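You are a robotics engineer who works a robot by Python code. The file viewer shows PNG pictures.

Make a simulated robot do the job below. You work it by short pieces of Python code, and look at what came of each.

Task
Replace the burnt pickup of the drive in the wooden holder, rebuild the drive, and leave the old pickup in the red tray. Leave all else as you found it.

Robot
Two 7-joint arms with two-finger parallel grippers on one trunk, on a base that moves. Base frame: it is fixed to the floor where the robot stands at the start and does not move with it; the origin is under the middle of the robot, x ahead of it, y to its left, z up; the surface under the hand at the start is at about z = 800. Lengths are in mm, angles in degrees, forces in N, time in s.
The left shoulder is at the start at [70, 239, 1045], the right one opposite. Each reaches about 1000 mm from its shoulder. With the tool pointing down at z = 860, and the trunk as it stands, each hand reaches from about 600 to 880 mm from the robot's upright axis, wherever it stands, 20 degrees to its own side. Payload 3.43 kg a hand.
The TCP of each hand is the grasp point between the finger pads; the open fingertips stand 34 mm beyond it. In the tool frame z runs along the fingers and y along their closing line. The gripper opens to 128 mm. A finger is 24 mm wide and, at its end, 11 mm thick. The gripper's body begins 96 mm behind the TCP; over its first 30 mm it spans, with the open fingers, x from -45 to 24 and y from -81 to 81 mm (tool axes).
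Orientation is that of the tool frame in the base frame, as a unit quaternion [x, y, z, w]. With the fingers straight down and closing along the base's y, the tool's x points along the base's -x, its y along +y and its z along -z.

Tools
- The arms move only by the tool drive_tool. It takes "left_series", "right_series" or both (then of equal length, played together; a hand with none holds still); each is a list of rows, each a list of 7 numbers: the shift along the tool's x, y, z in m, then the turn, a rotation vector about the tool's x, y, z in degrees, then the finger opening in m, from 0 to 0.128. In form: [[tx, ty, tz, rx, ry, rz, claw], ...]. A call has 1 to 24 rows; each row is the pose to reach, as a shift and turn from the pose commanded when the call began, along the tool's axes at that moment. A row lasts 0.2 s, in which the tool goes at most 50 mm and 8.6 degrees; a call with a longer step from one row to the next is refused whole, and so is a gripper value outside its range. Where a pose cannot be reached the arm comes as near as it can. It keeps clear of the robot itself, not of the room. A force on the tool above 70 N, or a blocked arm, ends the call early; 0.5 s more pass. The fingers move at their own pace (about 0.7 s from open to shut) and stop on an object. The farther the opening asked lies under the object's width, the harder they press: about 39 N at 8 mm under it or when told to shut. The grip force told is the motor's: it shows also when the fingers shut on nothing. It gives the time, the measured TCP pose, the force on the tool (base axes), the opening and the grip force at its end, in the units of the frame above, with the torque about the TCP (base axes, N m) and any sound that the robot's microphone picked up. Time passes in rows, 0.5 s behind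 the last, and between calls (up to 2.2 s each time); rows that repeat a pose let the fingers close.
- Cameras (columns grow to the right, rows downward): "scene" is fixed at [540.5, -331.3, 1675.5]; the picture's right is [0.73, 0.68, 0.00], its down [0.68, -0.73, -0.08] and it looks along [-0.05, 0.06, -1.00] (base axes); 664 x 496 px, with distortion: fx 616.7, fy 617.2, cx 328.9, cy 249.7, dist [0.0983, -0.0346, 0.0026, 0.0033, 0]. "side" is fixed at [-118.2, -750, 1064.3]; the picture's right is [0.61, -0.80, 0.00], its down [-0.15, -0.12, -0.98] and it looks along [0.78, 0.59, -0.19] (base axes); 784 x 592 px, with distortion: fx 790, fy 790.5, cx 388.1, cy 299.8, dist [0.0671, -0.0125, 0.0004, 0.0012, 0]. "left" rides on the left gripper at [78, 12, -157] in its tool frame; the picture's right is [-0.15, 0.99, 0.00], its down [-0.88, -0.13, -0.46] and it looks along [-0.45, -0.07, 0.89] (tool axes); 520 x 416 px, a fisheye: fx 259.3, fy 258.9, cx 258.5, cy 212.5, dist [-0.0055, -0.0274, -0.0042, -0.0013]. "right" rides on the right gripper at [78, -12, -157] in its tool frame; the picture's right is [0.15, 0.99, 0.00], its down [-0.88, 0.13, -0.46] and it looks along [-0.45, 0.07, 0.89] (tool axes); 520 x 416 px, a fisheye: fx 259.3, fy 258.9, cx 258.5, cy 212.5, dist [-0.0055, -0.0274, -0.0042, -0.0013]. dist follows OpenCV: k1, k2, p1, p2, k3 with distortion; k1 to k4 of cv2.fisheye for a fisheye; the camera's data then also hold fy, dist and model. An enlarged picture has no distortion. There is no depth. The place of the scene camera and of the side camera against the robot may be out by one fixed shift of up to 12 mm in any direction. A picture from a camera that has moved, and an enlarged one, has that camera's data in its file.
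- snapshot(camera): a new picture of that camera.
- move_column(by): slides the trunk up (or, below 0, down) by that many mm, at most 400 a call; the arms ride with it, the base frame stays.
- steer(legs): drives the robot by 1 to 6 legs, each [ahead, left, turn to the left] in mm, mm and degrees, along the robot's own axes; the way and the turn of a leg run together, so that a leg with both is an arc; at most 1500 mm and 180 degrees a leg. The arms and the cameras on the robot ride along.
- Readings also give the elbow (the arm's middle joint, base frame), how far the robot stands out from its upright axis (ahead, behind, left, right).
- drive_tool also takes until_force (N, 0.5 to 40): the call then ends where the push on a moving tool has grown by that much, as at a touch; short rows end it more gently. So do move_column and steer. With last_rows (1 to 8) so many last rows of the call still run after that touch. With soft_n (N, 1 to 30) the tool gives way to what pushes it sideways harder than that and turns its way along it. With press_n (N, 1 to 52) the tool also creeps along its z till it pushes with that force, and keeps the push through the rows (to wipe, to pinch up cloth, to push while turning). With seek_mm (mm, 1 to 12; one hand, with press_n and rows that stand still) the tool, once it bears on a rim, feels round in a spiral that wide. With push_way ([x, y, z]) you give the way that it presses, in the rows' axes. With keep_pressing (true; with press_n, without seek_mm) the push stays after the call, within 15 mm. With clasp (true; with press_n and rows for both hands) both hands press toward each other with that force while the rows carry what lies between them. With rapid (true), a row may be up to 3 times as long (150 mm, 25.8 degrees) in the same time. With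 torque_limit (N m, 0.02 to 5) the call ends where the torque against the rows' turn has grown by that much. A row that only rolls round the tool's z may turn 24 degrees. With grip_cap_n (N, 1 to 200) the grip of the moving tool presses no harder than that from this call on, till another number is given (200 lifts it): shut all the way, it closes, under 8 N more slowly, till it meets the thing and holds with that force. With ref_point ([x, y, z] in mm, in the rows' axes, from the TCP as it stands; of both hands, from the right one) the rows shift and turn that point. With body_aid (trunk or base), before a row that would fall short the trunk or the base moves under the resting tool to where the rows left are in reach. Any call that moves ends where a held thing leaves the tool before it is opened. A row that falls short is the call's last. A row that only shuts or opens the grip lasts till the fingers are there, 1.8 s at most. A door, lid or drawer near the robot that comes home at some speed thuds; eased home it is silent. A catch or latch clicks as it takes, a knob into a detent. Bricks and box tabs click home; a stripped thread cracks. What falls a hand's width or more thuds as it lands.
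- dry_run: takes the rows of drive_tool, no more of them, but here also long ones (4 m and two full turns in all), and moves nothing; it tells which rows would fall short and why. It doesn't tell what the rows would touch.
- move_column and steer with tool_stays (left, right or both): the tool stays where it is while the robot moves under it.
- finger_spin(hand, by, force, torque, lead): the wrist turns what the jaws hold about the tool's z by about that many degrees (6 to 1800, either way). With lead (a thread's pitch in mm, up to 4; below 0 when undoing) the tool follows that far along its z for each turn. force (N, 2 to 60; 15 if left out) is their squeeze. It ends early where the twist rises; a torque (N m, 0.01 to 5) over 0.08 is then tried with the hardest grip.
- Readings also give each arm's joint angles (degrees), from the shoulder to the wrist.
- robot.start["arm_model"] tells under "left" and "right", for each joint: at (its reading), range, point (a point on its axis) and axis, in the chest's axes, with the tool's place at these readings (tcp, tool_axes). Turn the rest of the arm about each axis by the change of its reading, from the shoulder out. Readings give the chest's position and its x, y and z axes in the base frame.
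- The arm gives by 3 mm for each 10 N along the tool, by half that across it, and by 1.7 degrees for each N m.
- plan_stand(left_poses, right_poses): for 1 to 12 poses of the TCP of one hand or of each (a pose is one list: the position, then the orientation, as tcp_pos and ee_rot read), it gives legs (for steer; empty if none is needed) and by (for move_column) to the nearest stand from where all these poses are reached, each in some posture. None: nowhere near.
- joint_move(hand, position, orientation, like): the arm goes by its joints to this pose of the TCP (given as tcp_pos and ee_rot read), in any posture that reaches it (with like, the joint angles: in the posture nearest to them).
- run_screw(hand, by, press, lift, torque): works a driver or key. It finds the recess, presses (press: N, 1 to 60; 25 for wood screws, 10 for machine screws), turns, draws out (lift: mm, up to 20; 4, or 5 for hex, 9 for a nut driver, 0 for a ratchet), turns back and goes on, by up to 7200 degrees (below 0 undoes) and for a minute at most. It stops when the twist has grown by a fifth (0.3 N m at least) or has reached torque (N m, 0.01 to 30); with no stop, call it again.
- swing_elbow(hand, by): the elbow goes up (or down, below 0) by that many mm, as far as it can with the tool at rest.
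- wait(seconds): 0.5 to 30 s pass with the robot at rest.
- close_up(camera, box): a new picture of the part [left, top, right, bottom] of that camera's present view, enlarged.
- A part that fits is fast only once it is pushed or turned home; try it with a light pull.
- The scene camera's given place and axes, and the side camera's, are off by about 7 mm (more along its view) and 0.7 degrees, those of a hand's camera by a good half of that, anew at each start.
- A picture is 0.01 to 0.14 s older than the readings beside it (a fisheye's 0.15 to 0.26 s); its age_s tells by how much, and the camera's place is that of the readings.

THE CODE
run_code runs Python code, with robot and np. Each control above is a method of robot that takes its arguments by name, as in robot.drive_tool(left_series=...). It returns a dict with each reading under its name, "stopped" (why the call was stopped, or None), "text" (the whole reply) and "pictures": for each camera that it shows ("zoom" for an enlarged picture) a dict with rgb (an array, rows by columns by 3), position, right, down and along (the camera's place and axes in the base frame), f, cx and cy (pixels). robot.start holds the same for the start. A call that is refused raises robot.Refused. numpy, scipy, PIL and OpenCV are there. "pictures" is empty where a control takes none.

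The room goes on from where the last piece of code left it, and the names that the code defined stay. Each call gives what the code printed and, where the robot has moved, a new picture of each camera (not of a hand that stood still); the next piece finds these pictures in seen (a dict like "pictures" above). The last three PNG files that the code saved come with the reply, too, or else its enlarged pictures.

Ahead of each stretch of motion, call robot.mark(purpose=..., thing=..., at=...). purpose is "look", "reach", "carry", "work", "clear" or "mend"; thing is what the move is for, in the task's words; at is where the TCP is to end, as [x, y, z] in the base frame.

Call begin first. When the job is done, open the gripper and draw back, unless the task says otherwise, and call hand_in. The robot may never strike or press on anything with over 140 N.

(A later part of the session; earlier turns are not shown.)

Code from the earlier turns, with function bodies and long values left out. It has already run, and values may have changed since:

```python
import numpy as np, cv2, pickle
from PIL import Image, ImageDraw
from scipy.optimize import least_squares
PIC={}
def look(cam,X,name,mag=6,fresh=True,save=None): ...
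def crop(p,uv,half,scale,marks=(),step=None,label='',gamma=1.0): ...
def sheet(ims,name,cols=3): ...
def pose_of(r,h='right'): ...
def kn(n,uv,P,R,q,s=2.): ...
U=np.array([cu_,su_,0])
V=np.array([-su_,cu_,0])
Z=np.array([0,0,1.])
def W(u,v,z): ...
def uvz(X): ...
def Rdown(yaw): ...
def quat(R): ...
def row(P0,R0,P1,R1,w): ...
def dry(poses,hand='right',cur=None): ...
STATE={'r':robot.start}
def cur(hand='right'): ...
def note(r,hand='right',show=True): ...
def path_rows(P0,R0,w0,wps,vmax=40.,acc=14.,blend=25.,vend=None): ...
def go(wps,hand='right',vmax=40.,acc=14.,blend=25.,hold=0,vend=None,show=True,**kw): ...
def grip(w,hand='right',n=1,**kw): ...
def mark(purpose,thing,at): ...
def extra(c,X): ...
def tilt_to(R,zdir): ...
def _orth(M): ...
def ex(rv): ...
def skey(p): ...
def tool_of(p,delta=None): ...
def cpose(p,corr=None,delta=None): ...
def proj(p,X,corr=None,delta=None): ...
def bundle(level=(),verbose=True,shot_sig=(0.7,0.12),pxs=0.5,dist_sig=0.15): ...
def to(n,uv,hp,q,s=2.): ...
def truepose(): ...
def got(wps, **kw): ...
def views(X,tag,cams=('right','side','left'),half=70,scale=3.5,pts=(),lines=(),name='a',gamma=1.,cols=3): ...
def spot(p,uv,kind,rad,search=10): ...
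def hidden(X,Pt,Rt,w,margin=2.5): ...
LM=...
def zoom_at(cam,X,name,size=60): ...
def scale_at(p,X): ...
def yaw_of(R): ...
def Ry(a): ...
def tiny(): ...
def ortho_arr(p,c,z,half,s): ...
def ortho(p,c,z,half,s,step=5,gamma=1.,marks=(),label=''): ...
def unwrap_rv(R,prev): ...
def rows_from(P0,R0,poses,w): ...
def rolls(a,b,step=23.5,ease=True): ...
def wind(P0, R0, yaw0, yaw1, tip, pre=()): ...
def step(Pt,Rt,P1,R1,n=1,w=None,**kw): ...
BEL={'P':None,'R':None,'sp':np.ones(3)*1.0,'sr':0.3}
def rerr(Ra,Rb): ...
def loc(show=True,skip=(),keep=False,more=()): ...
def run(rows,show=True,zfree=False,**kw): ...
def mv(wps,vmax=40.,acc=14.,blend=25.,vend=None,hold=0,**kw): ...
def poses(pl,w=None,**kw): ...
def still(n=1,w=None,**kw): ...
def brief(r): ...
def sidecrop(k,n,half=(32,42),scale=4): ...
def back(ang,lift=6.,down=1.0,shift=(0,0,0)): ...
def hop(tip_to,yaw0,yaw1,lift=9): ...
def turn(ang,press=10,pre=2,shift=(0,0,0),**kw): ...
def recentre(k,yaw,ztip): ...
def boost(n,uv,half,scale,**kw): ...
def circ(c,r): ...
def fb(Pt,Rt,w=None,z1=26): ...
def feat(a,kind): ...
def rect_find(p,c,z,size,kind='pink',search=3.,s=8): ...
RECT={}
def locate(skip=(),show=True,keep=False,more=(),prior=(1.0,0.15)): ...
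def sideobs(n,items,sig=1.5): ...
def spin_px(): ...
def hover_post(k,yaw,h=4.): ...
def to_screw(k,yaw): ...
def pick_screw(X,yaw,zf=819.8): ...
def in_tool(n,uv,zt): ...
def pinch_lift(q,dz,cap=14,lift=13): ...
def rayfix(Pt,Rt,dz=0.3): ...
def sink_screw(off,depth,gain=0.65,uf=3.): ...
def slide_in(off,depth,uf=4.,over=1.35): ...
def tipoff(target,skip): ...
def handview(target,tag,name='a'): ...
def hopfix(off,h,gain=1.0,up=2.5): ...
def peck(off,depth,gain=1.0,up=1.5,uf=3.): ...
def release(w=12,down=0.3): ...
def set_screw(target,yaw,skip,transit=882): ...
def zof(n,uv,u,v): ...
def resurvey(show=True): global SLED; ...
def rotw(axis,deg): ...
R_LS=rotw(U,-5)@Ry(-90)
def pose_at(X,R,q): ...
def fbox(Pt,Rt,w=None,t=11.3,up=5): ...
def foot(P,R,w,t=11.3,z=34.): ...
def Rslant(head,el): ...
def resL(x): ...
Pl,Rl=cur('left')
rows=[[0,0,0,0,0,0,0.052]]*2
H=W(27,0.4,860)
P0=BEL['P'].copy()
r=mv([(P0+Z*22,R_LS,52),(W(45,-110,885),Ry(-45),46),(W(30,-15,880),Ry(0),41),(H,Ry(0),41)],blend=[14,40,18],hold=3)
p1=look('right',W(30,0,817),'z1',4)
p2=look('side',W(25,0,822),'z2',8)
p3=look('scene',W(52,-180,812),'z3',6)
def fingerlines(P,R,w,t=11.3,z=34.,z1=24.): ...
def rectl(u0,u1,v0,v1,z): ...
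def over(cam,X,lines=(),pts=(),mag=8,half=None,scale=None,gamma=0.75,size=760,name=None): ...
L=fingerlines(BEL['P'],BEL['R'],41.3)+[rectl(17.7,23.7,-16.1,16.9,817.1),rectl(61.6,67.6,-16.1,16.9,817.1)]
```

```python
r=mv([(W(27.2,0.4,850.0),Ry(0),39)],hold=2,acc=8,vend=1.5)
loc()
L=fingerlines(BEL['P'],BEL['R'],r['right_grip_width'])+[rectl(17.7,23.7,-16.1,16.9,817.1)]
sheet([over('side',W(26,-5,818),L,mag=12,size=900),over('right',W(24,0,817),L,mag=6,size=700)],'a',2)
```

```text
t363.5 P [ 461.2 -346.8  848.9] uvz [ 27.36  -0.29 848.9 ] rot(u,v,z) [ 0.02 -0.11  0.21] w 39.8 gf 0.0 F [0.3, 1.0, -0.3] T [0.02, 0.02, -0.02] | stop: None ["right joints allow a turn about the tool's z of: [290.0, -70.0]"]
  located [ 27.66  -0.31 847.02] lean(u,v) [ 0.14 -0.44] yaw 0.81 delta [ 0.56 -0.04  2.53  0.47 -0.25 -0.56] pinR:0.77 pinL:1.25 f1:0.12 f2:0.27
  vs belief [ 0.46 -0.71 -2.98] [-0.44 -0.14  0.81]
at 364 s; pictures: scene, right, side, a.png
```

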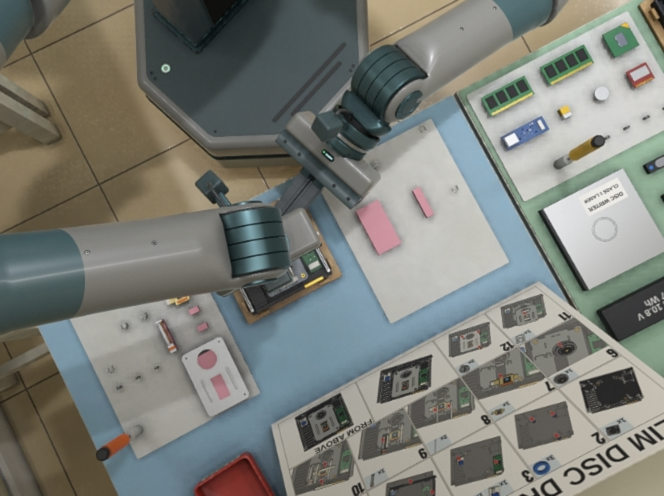

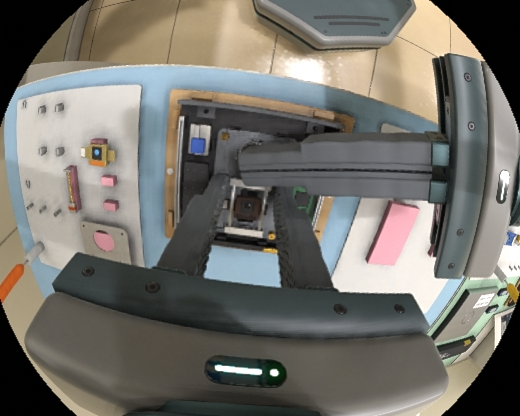

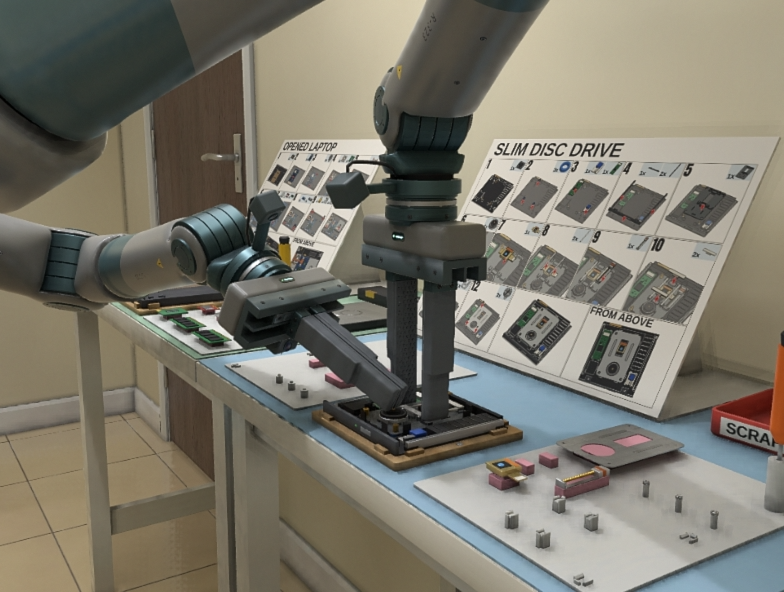

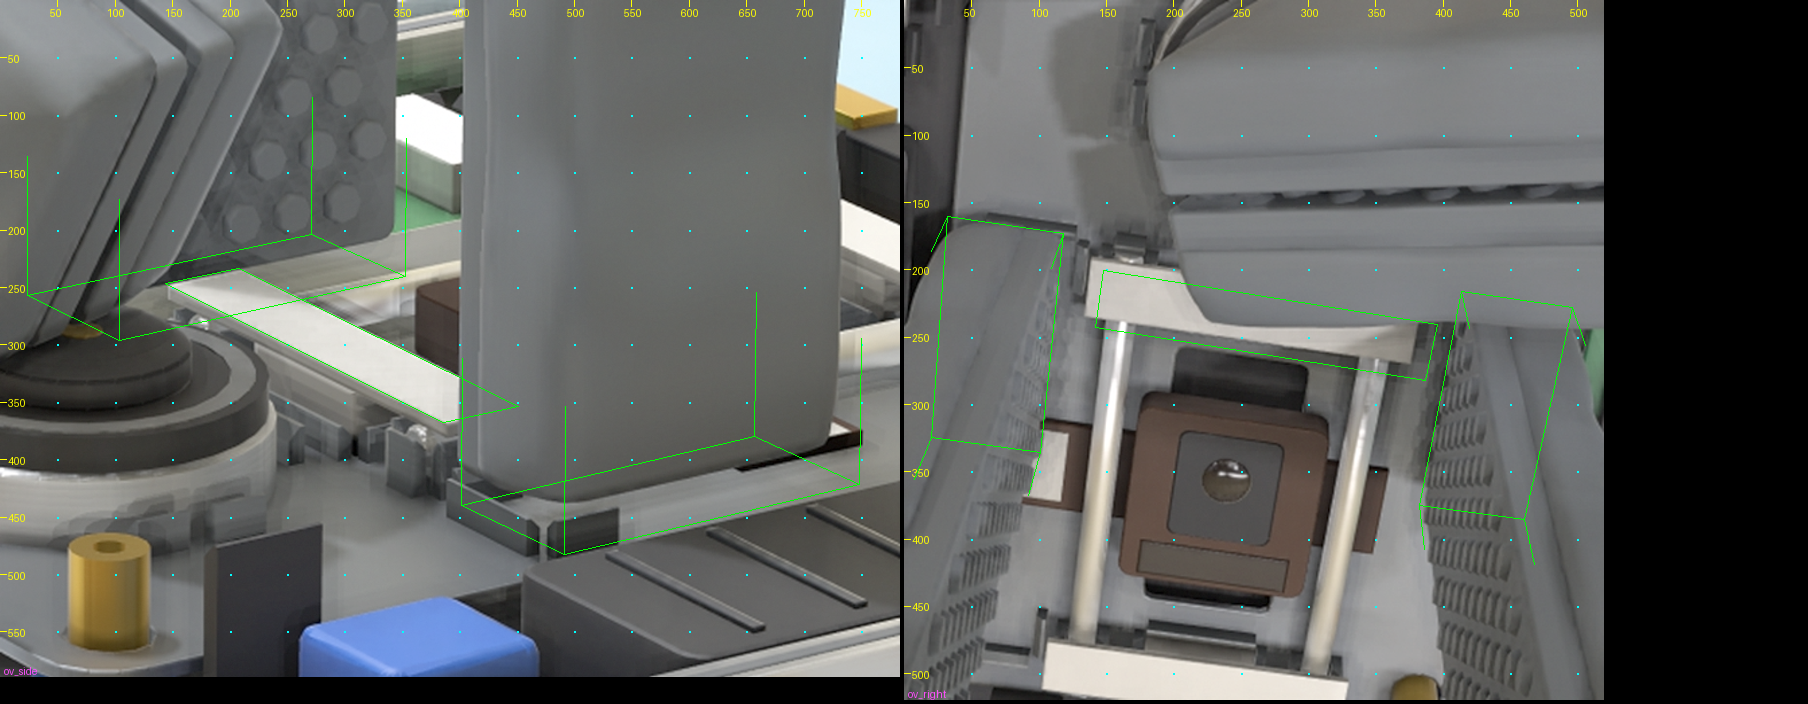

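```python
LM_OFF={'pinL':LM.pop('pinL')}
LM['bA']=('dark',1.0)
BEL.update(P=W(27.2,0.4,850.0),R=Ry(0),sp=np.array([.5,.5,.5]),sr=0.15)
loc(show=2)
L=fingerlines(BEL['P'],BEL['R'],39.8)+[rectl(17.7,23.7,-16.1,16.9,817.1)]
sheet([over('side',W(26,-5,818),L,mag=12,size=900),over('right',W(24,0,817),L,mag=6,size=700)],'a',2)
```

```text
rejected w1 0.0
  located [ 27.79   0.36 849.98] lean(u,v) [0.05 0.15] yaw 0.39 delta [ 0.44  0.63 -0.42 -0.12 -0.16 -0.14] pinR:0.15 bA:2.49 f1:0.04 f2:0.15 f5:0.13
  vs belief [ 0.59 -0.04 -0.02] [ 0.15 -0.05  0.39]
at 364 s; pictures: a.png
```

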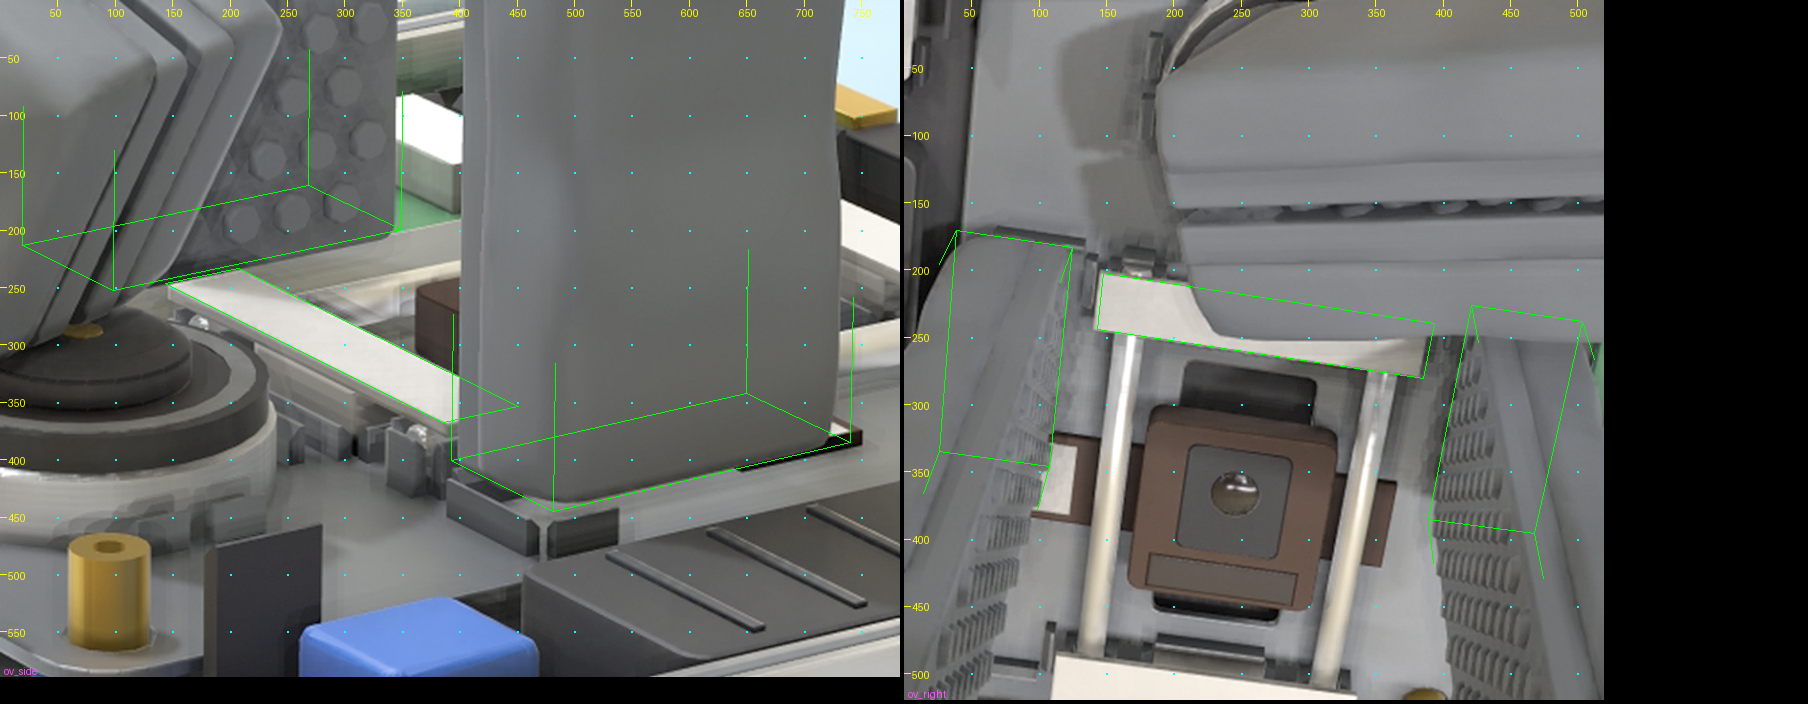

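```python
LM.pop('bA')
mark('work','front clamp',BEL['P'])
r=still(1,w=0,grip_cap_n=24)
r=robot.wait(seconds=0.5); note(r)
loc()
G_FC=(BEL['P'].copy(),BEL['R'].copy())
L=fingerlines(BEL['P'],BEL['R'],r['right_grip_width'])+[rectl(17.7,23.7,-16.1,16.9,817.1)]
sheet([over('side',W(26,-5,818),L,mag=12,size=900),over('right',W(24,0,817),L,mag=6,size=700)],'a',2)
```

```text
t364.4 P [ 461.  -346.8  849. ] uvz [ 27.17  -0.36 849.  ] rot(u,v,z) [0.   0.   0.21] w 32.3 gf 22.9 F [0.2, -1.5, -0.3] T [-0.03, -0.04, 0.01] | stop: None ["right joints allow a turn about the tool's z of: [290.0, -70.0]"]
t364.9 P [ 461.  -346.8  849. ] uvz [ 27.17  -0.36 849.  ] rot(u,v,z) [ 0.02 -0.11  0.21] w 32.3 gf 23.0 F [0.4, -1.0, -0.7] T [-0.02, -0.02, 0.06] | stop: None []
  located [ 27.67   0.38 850.02] lean(u,v) [0.04 0.1 ] yaw 0.38 delta [ 0.41  0.67 -0.47 -0.11 -0.15 -0.11] pinR:0.03 f1:0.03 f2:0.08 f5:0.06
  vs belief [-0.11  0.02  0.04] [-0.06  0.01 -0.01]
at 365 s; pictures: scene, right, side, a.png
```

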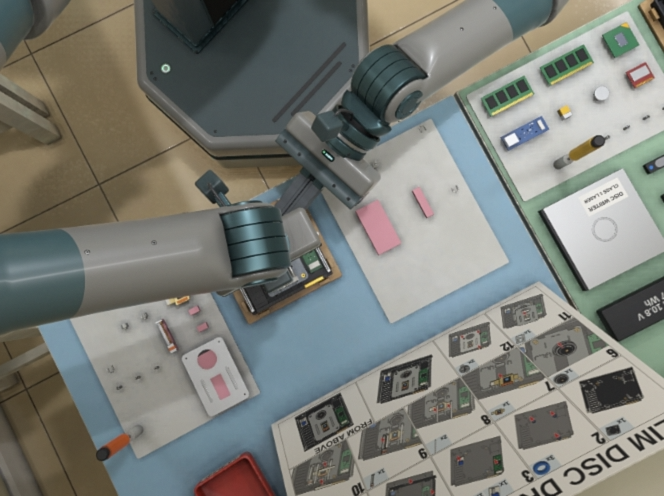

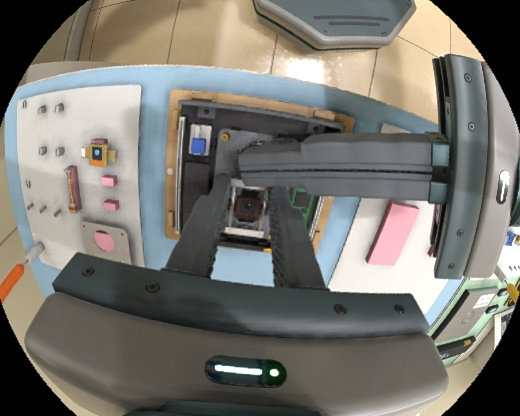

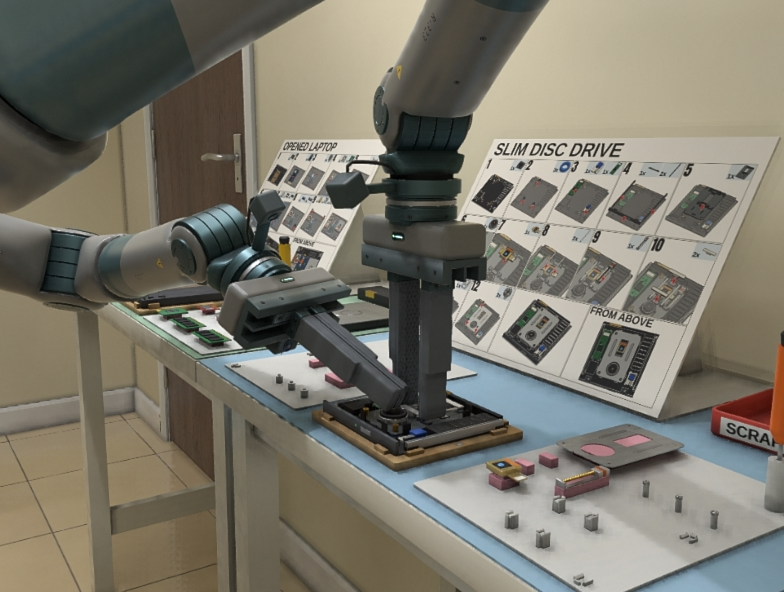

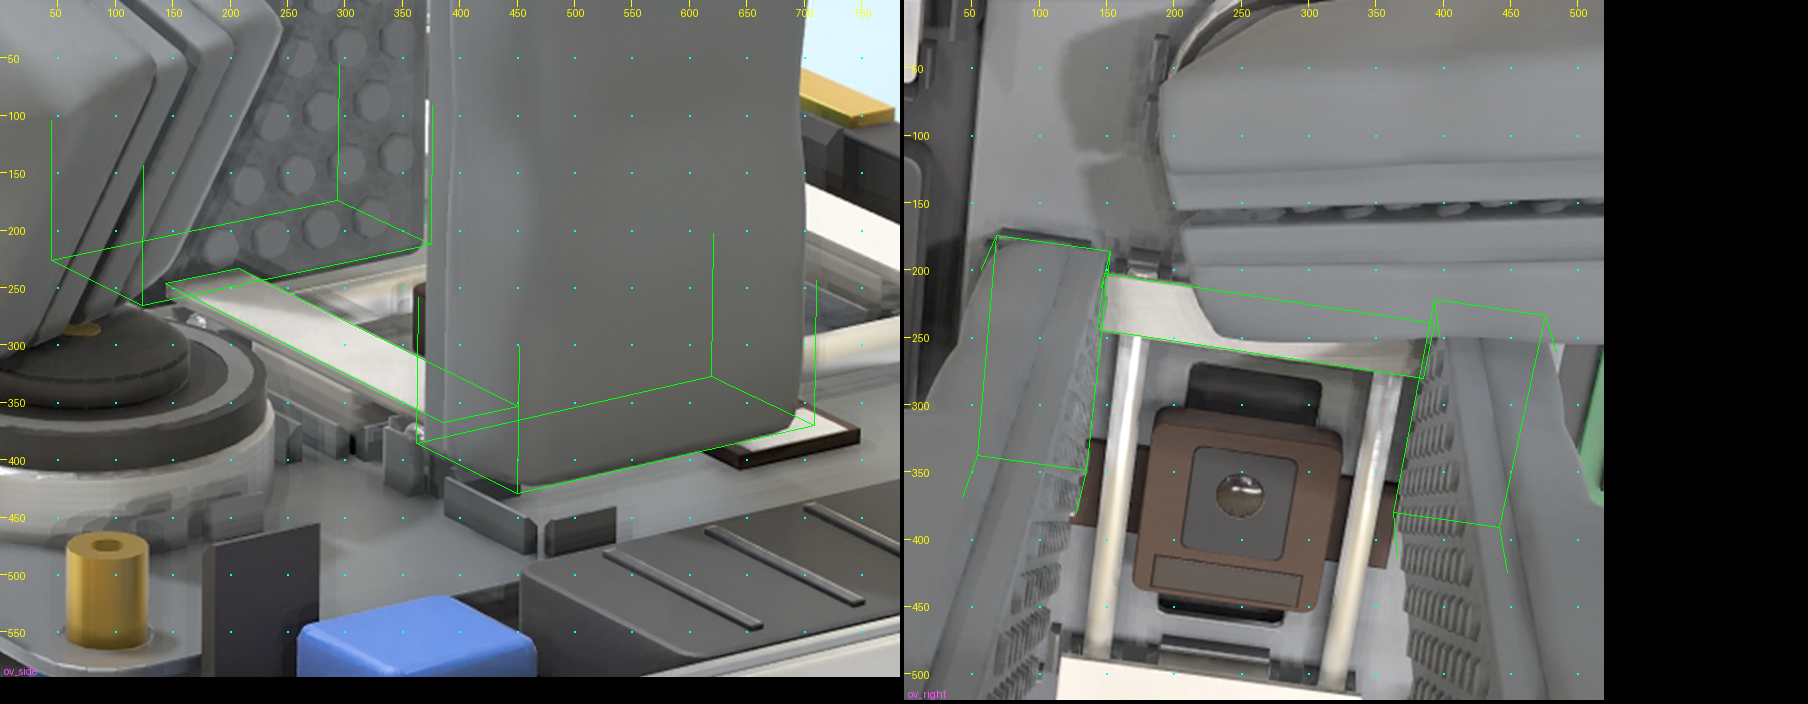

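```python
P0=BEL['P'].copy(); R0=BEL['R'].copy()
mark('work','front clamp',P0+Z*10)
r=poses([(P0+Z*d,R0) for d in (1,2.2,3.6,5.5,8,10,10,10)],until_force=10)
loc()
L=fingerlines(BEL['P'],BEL['R'],r['right_grip_width'])+[rectl(17.7,23.7,-16.1,16.9,817.1+BEL['P'][2]-P0[2])]
sheet([over('side',W(26,-5,822),L,mag=10,size=900),over('right',W(24,0,822),L,mag=6,size=700)],'a',2)
print(r['left_ft_force'])
```

```text
t366.4 P [ 460.5 -346.9  854.6] uvz [ 26.74  -0.62 854.6 ] rot(u,v,z) [-0.25  0.07  0.32] w 15.8 gf 4.6 F [-1.0, -2.7, 4.6] T [-0.04, 0.01, 0.03] | stop: stopped in row 5 (right hand): the held thing left the tool; the commanded pose is now the measured one ["right joints allow a turn about the tool's z of: [290.0, -70.0]", 'heard: pop', 'stopped in row 5 (right hand): the held thing left the tool; the commanded pose is now the measured one']
  located [ 27.48  -0.04 854.87] lean(u,v) [-0.01  0.  ] yaw 0.37 delta [-0.49  2.51  0.32 -0.28 -0.25 -0.01] pinR:0.78 f1:0.10 f2:0.17
  vs belief [-0.19 -0.41  0.27] [-0.09  0.05 -0.01]
[0.5, -0.4, 0.5]
at 367 s; pictures: scene, right, side, a.png
```

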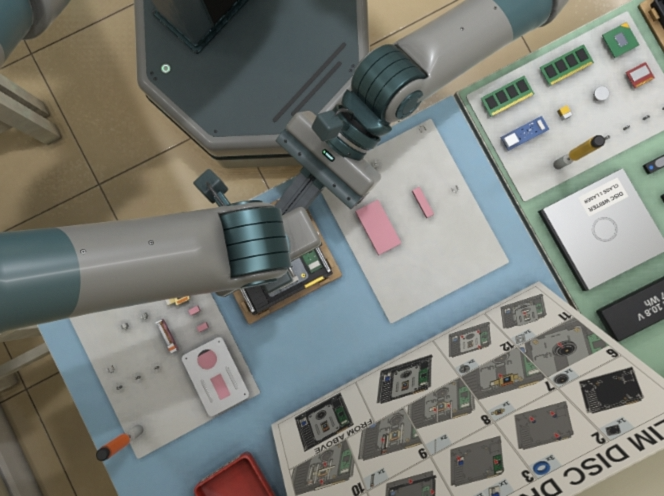

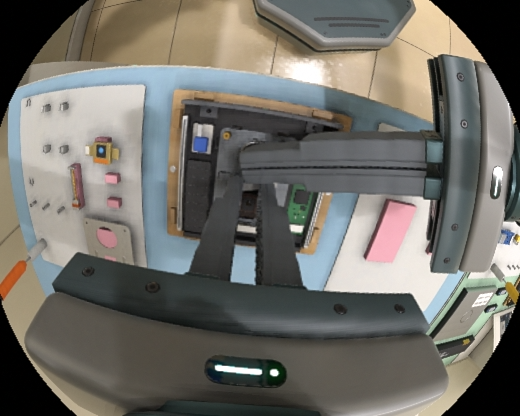

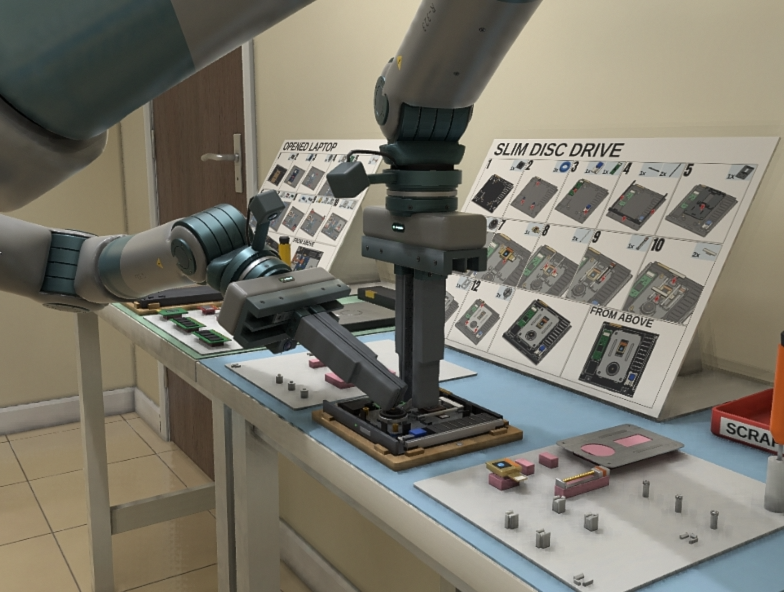

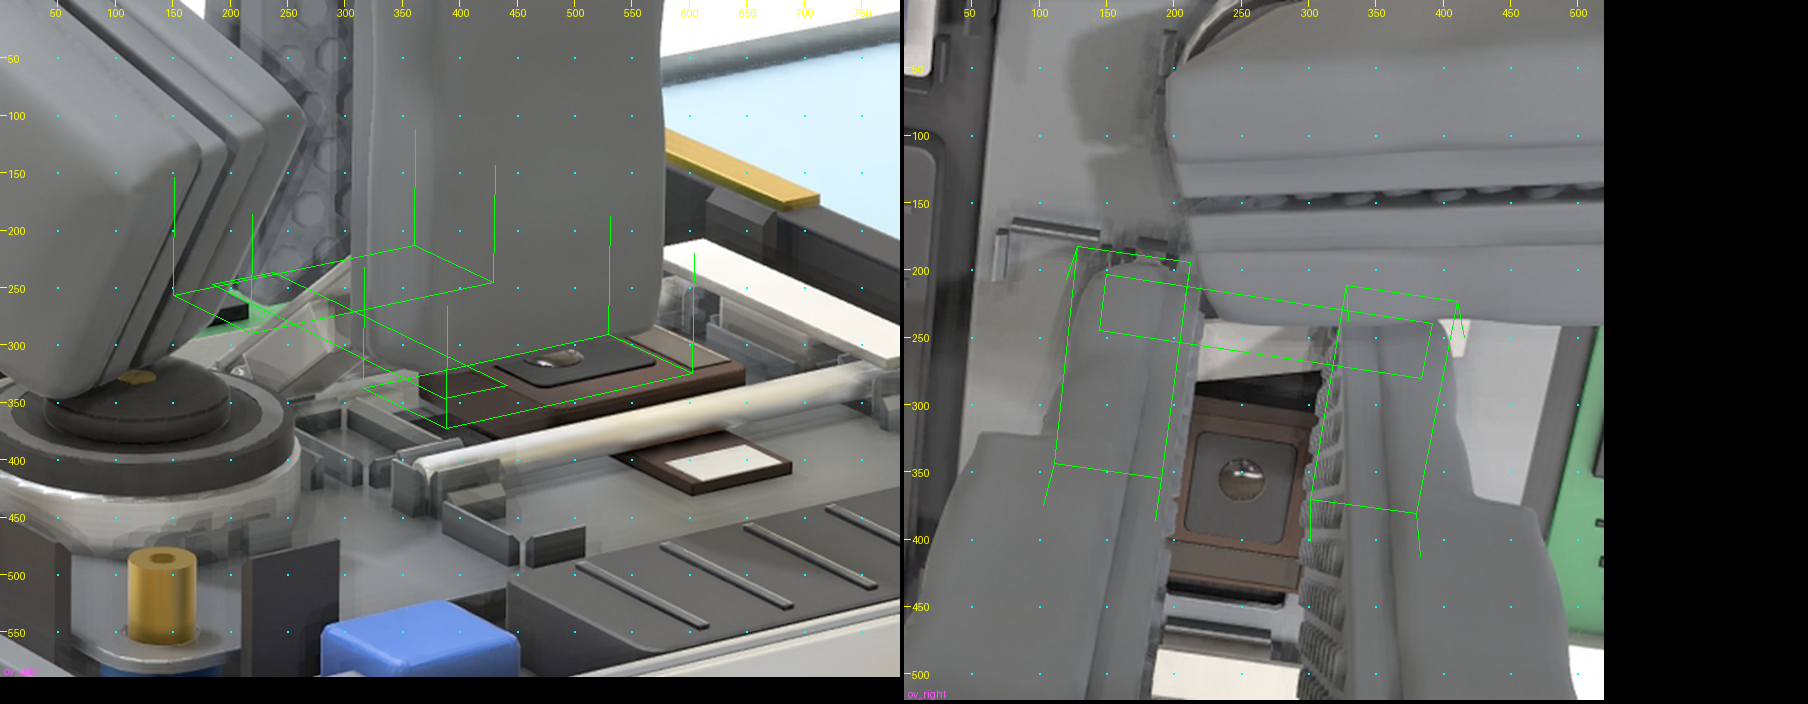

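```python
print(STATE['r']['text'])
p1=look('side',W(22,3,820),'z1',12); p2=look('right',W(24,3,820),'z2',6); p3=look('left',W(28,5,820),'z3',6)
ims=[crop(n,(PIC[n]['rgb'].shape[1]/2,PIC[n]['rgb'].shape[0]/2),(PIC[n]['rgb'].shape[1]//2,PIC[n]['rgb'].shape[0]//2),s,gamma=0.8) for n,s in(('z1',1.6),('z2',1.5),('z3',1.5))]
ims[0].save('a.png'); sheet(ims[1:],'b',2)
```

```text
clock: 366.4
left_tcp_pos: [435.9, -311.9, 849.8]
left_ee_rot: [-0.599, 0.602, -0.374, -0.373]
left_ft_force: [0.5, -0.4, 0.5]
left_torque: [0.01, 0.02, 0.02]
left_grip_width: 0.3
left_grip_force: 0.0
left_joint angles: [68.2, 3.2, -81.4, 109.0, -125.2, 41.3, 17.4]
left_elbow: [470.9, 229.8, 889.2]
right_tcp_pos: [460.5, -346.9, 854.6]
right_ee_rot: [0.172, 0.985, -0.002, -0.001]
right_ft_force: [-1.0, -2.7, 4.6]
right_torque: [-0.04, 0.01, 0.03]
right_grip_width: 15.8
right_grip_force: 4.6
right_joint angles: [-36.4, 127.8, 28.0, 127.5, -73.4, 61.6, -106.2]
right_elbow: [256.4, -568.4, 1244.8]
right joints allow a turn about the tool's z of: [290.0, -70.0]
trunk travel left (down, up): [-523.0, 417.0]
robot x, y, heading: [-3.1, 3.3, 0.0]
stands out: [550.0, 299.0, 307.0, 658.0]
chest position: [4.1, -1.6, 1042.4]
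chest axes: [[1.0, 0.0001, -0.0036], [-0.0001, 1.0, 0.0019], [0.0036, -0.0019, 1.0]]
heard: pop
stopped in row 5 (right hand): the held thing left the tool; the commanded pose is now the measured one
at 367 s; pictures: a.png, b.png
```

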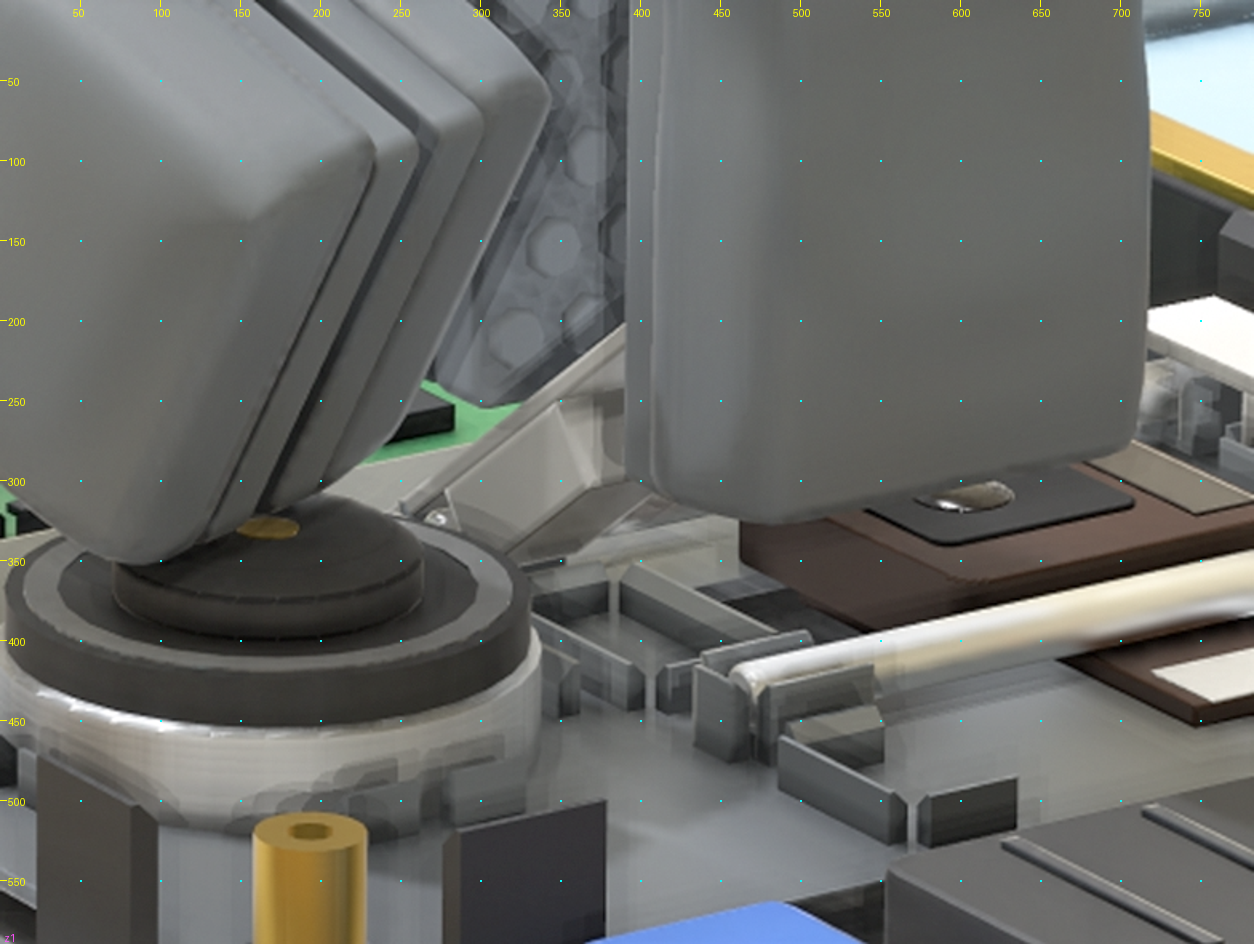

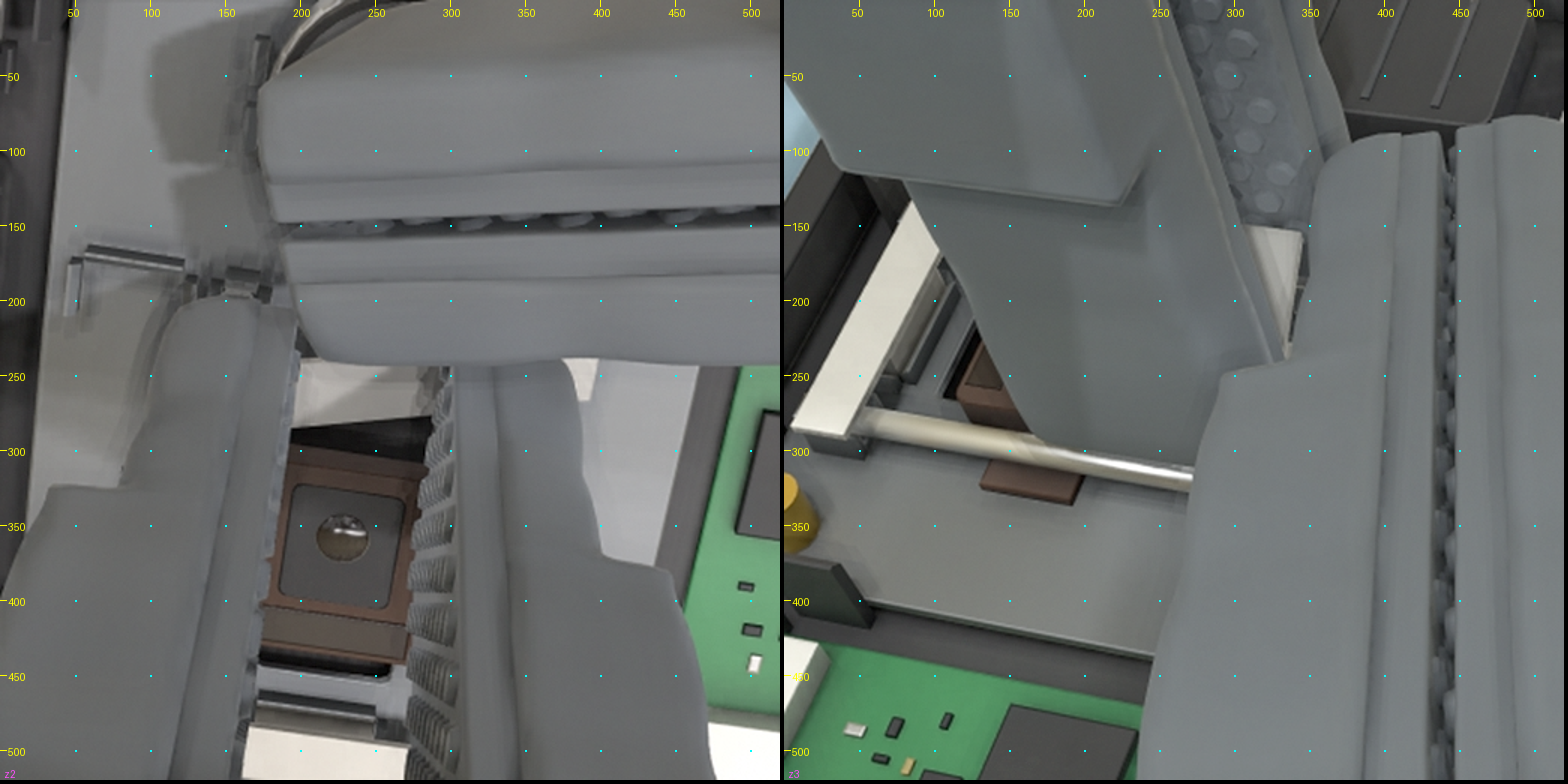

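```python
r=robot.wait(seconds=0.5); note(r); print(r['left_tcp_pos'],r['left_ft_force'],r.get('right_mean force'))
BEL['sp']=np.array([1.,1.,2.]); BEL['sr']=0.3
loc(show=2)
L=fingerlines(BEL['P'],BEL['R'],r['right_grip_width'])
sheet([over('side',W(22,3,820),L,mag=12,size=1100,name='z1')],'a')
sheet([over('right',W(24,3,820),L,mag=8,size=800,name='z2'),over('left',W(24,0,822),L,mag=8,size=800,name='z3')],'b',2)
```

```text
t367.4 P [ 461.9 -345.8  859.1] uvz [ 27.67   0.89 859.1 ] rot(u,v,z) [0.11 0.02 0.43] w 9.7 gf 21.0 F [0.3, 1.2, 11.3] T [0.18, 0.01, 0.01] | stop: None []
[434.1, -311.7, 849.7] [0.9, -0.8, 1.1] [0.65, 0.08, 10.35]
rejected w1 0.0
  located [ 27.51   0.75 858.08] lean(u,v) [-0.05  0.27] yaw 0.50 delta [ 0.36 -0.64  0.17 -0.09 -0.01  0.08] pinR:0.08 f1:0.03 f2:0.13 f5:0.07
  vs belief [0.03 0.79 3.21] [0.26 0.05 0.14]
at 367 s; pictures: scene, side, a.png, b.png
```

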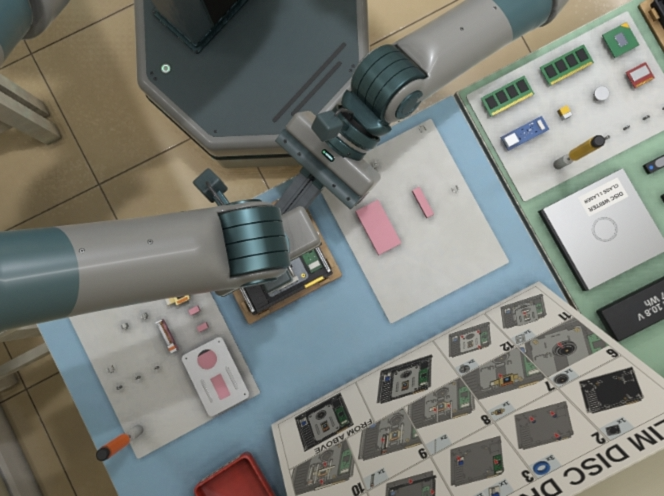

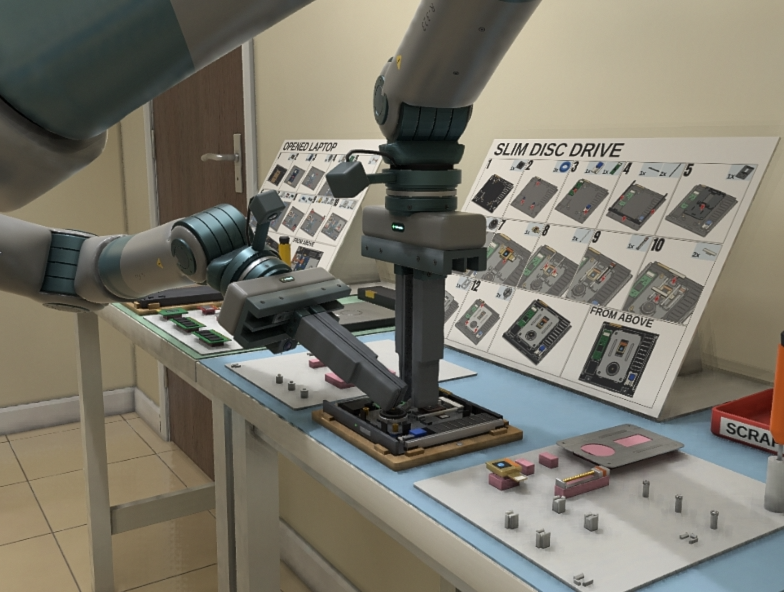

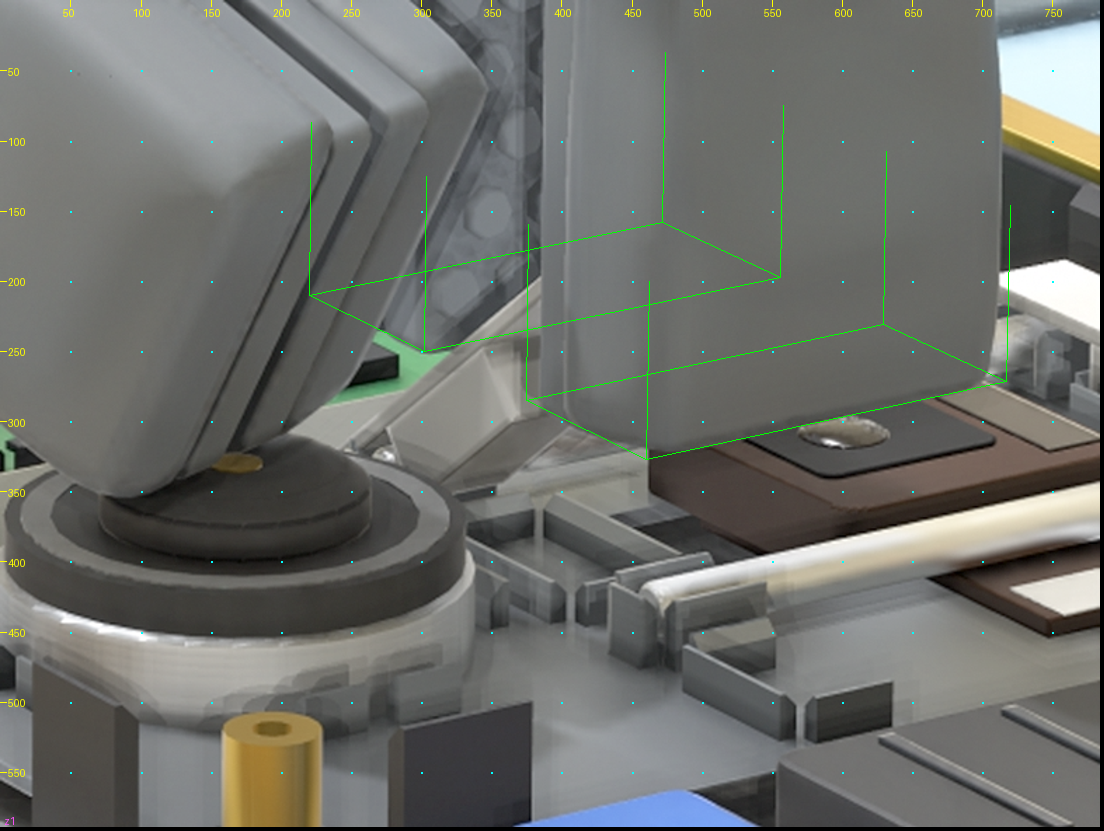

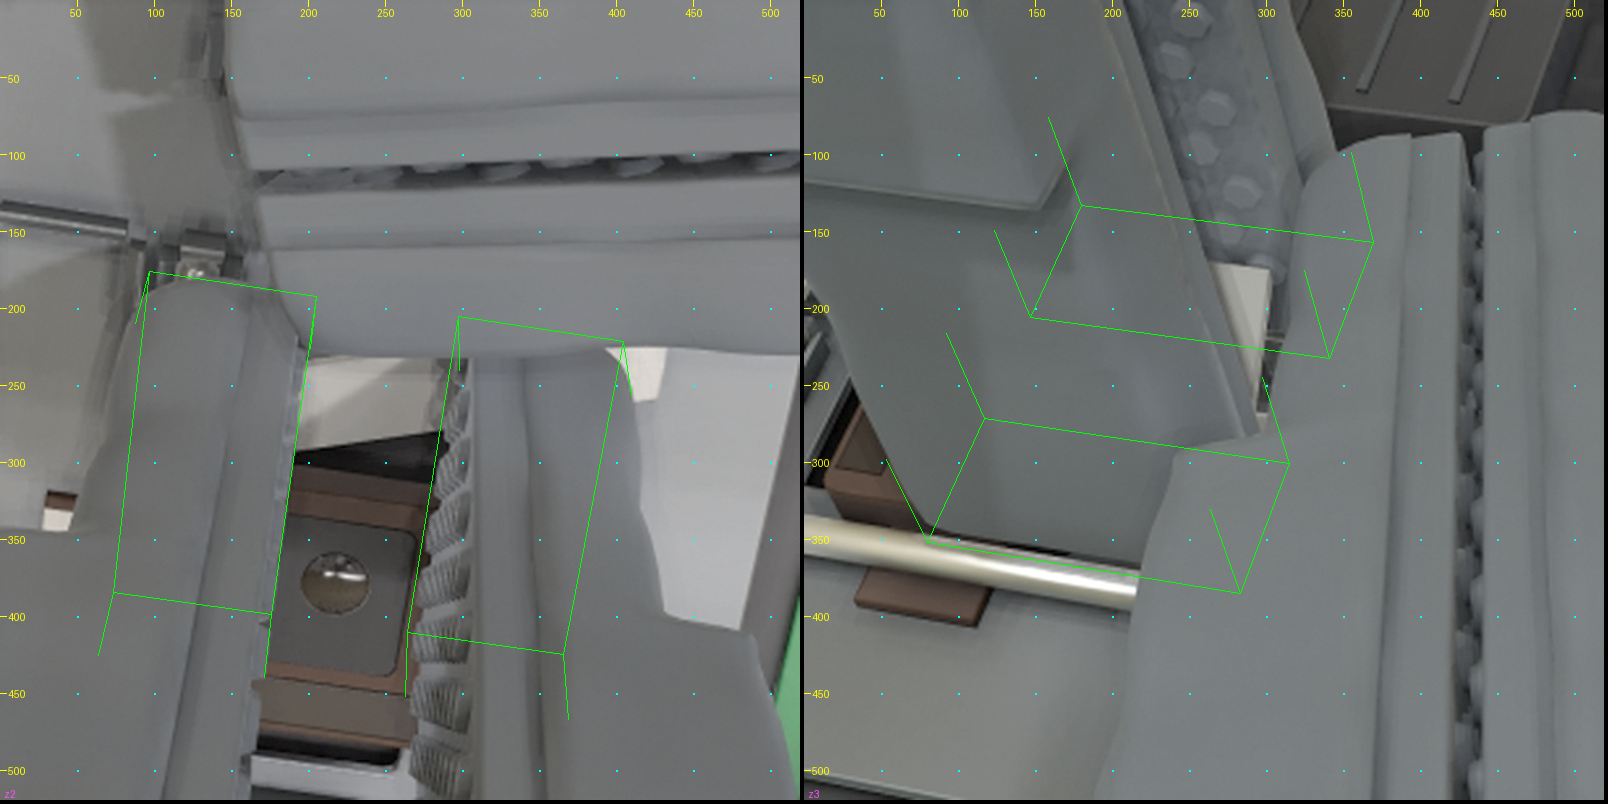

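```python
UVZ=np.array([U,V,Z]).T
def clamp_lines(C,R):
    # C: centre of the plate's top, R: rotation in the work frame
    f=lambda a,b,c:C+UVZ@R@np.array([a,b,c])
    L=[]
    for z in(0,-.9): L.append([f(-3,-16.5,z),f(3,-16.5,z),f(3,16.5,z),f(-3,16.5,z),f(-3,-16.5,z)])
    L.append([f(-2.75,-6,-5.4),f(2.75,-6,-5.4),f(2.75,6,-5.4),f(-2.75,6,-5.4),f(-2.75,-6,-5.4)])
    for a in(-2.75,2.75):
        for b in(-6,6): L.append([f(a,b,-.9),f(a,b,-5.4)])
    return L
def pl_res(n,uv,A,B):
    a,b=proj(n,A),proj(n,B); d=(b-a)/np.linalg.norm(b-a); e=np.array(uv)-a; return d[0]*e[1]-d[1]*e[0]
def res(x):
    C=W(*x[:3]); R=ex(x[3:]); f=lambda a,b,c:C+UVZ@R@np.array([a,b,c])
    o=[pl_res('z1',(246,318.6),f(-3,-16.5,0),f(-3,16.5,0))/13,pl_res('z1',(385.6,197.4),f(-3,-16.5,0),f(-3,16.5,0))/13]
    o+=list((proj('z1',f(-2.75,6,-.9))-(277,305))/13)+list((proj('z1',f(-2.75,-6,-.9))-(345,249))/13)+list((proj('z1',f(-2.75,-6,-5.4))-(371,299))/13)
    o+=list((proj('z2',f(3,16.5,0))-(428.5,260))/10)+[pl_res('z2',q,f(3,-16.5,0),f(3,16.5,0))/10 for q in((193,293),(286,281))]
    o+=list((proj('z3',f(-3,-16.5,0))-(303,174))/30)
    return np.array(o)
sol=least_squares(res,[20.7,8,820,-35,0,0]); print(sol.x,res(sol.x))
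CL=(W(*sol.x[:3]),ex(sol.x[3:])); L=clamp_lines(*CL)
print([uvz(p).round(1).tolist() for p in L[0][:4]]); print([uvz(p).round(1).tolist() for p in L[2][:4]])
def ov(n,L,size,gamma=.75,c=None,half=None):
    p=PIC[n];H_,W_=p['rgb'].shape[:2]; half=half or (W_//2,H_//2); hw=half if np.isscalar(half) else half[0]
    return crop(n,(W_/2,H_/2) if c is None else proj(p,c),half,size/2/hw,marks=[proj(p,np.array(l)) for l in L],gamma=gamma)
sheet([ov('z1',L,800),ov('z2',L,600),ov('z3',L,600)],'a',2)
```

```text
[ 20.72   8.88 821.72 -38.28  -5.58   1.51] [-0.08 -0.01  0.11  0.03  0.1  -0.14  0.01  0.06  0.   -0.05 -0.06  0.08  0.28  0.39]
[[17.6, -4.2, 831.7], [23.6, -3.9, 832.2], [23.8, 22.0, 811.7], [17.9, 21.7, 811.2]]
[[18.5, 0.7, 821.0], [24.0, 1.0, 821.4], [24.0, 10.4, 814.0], [18.6, 10.1, 813.6]]
at 367 s; pictures: a.png
```

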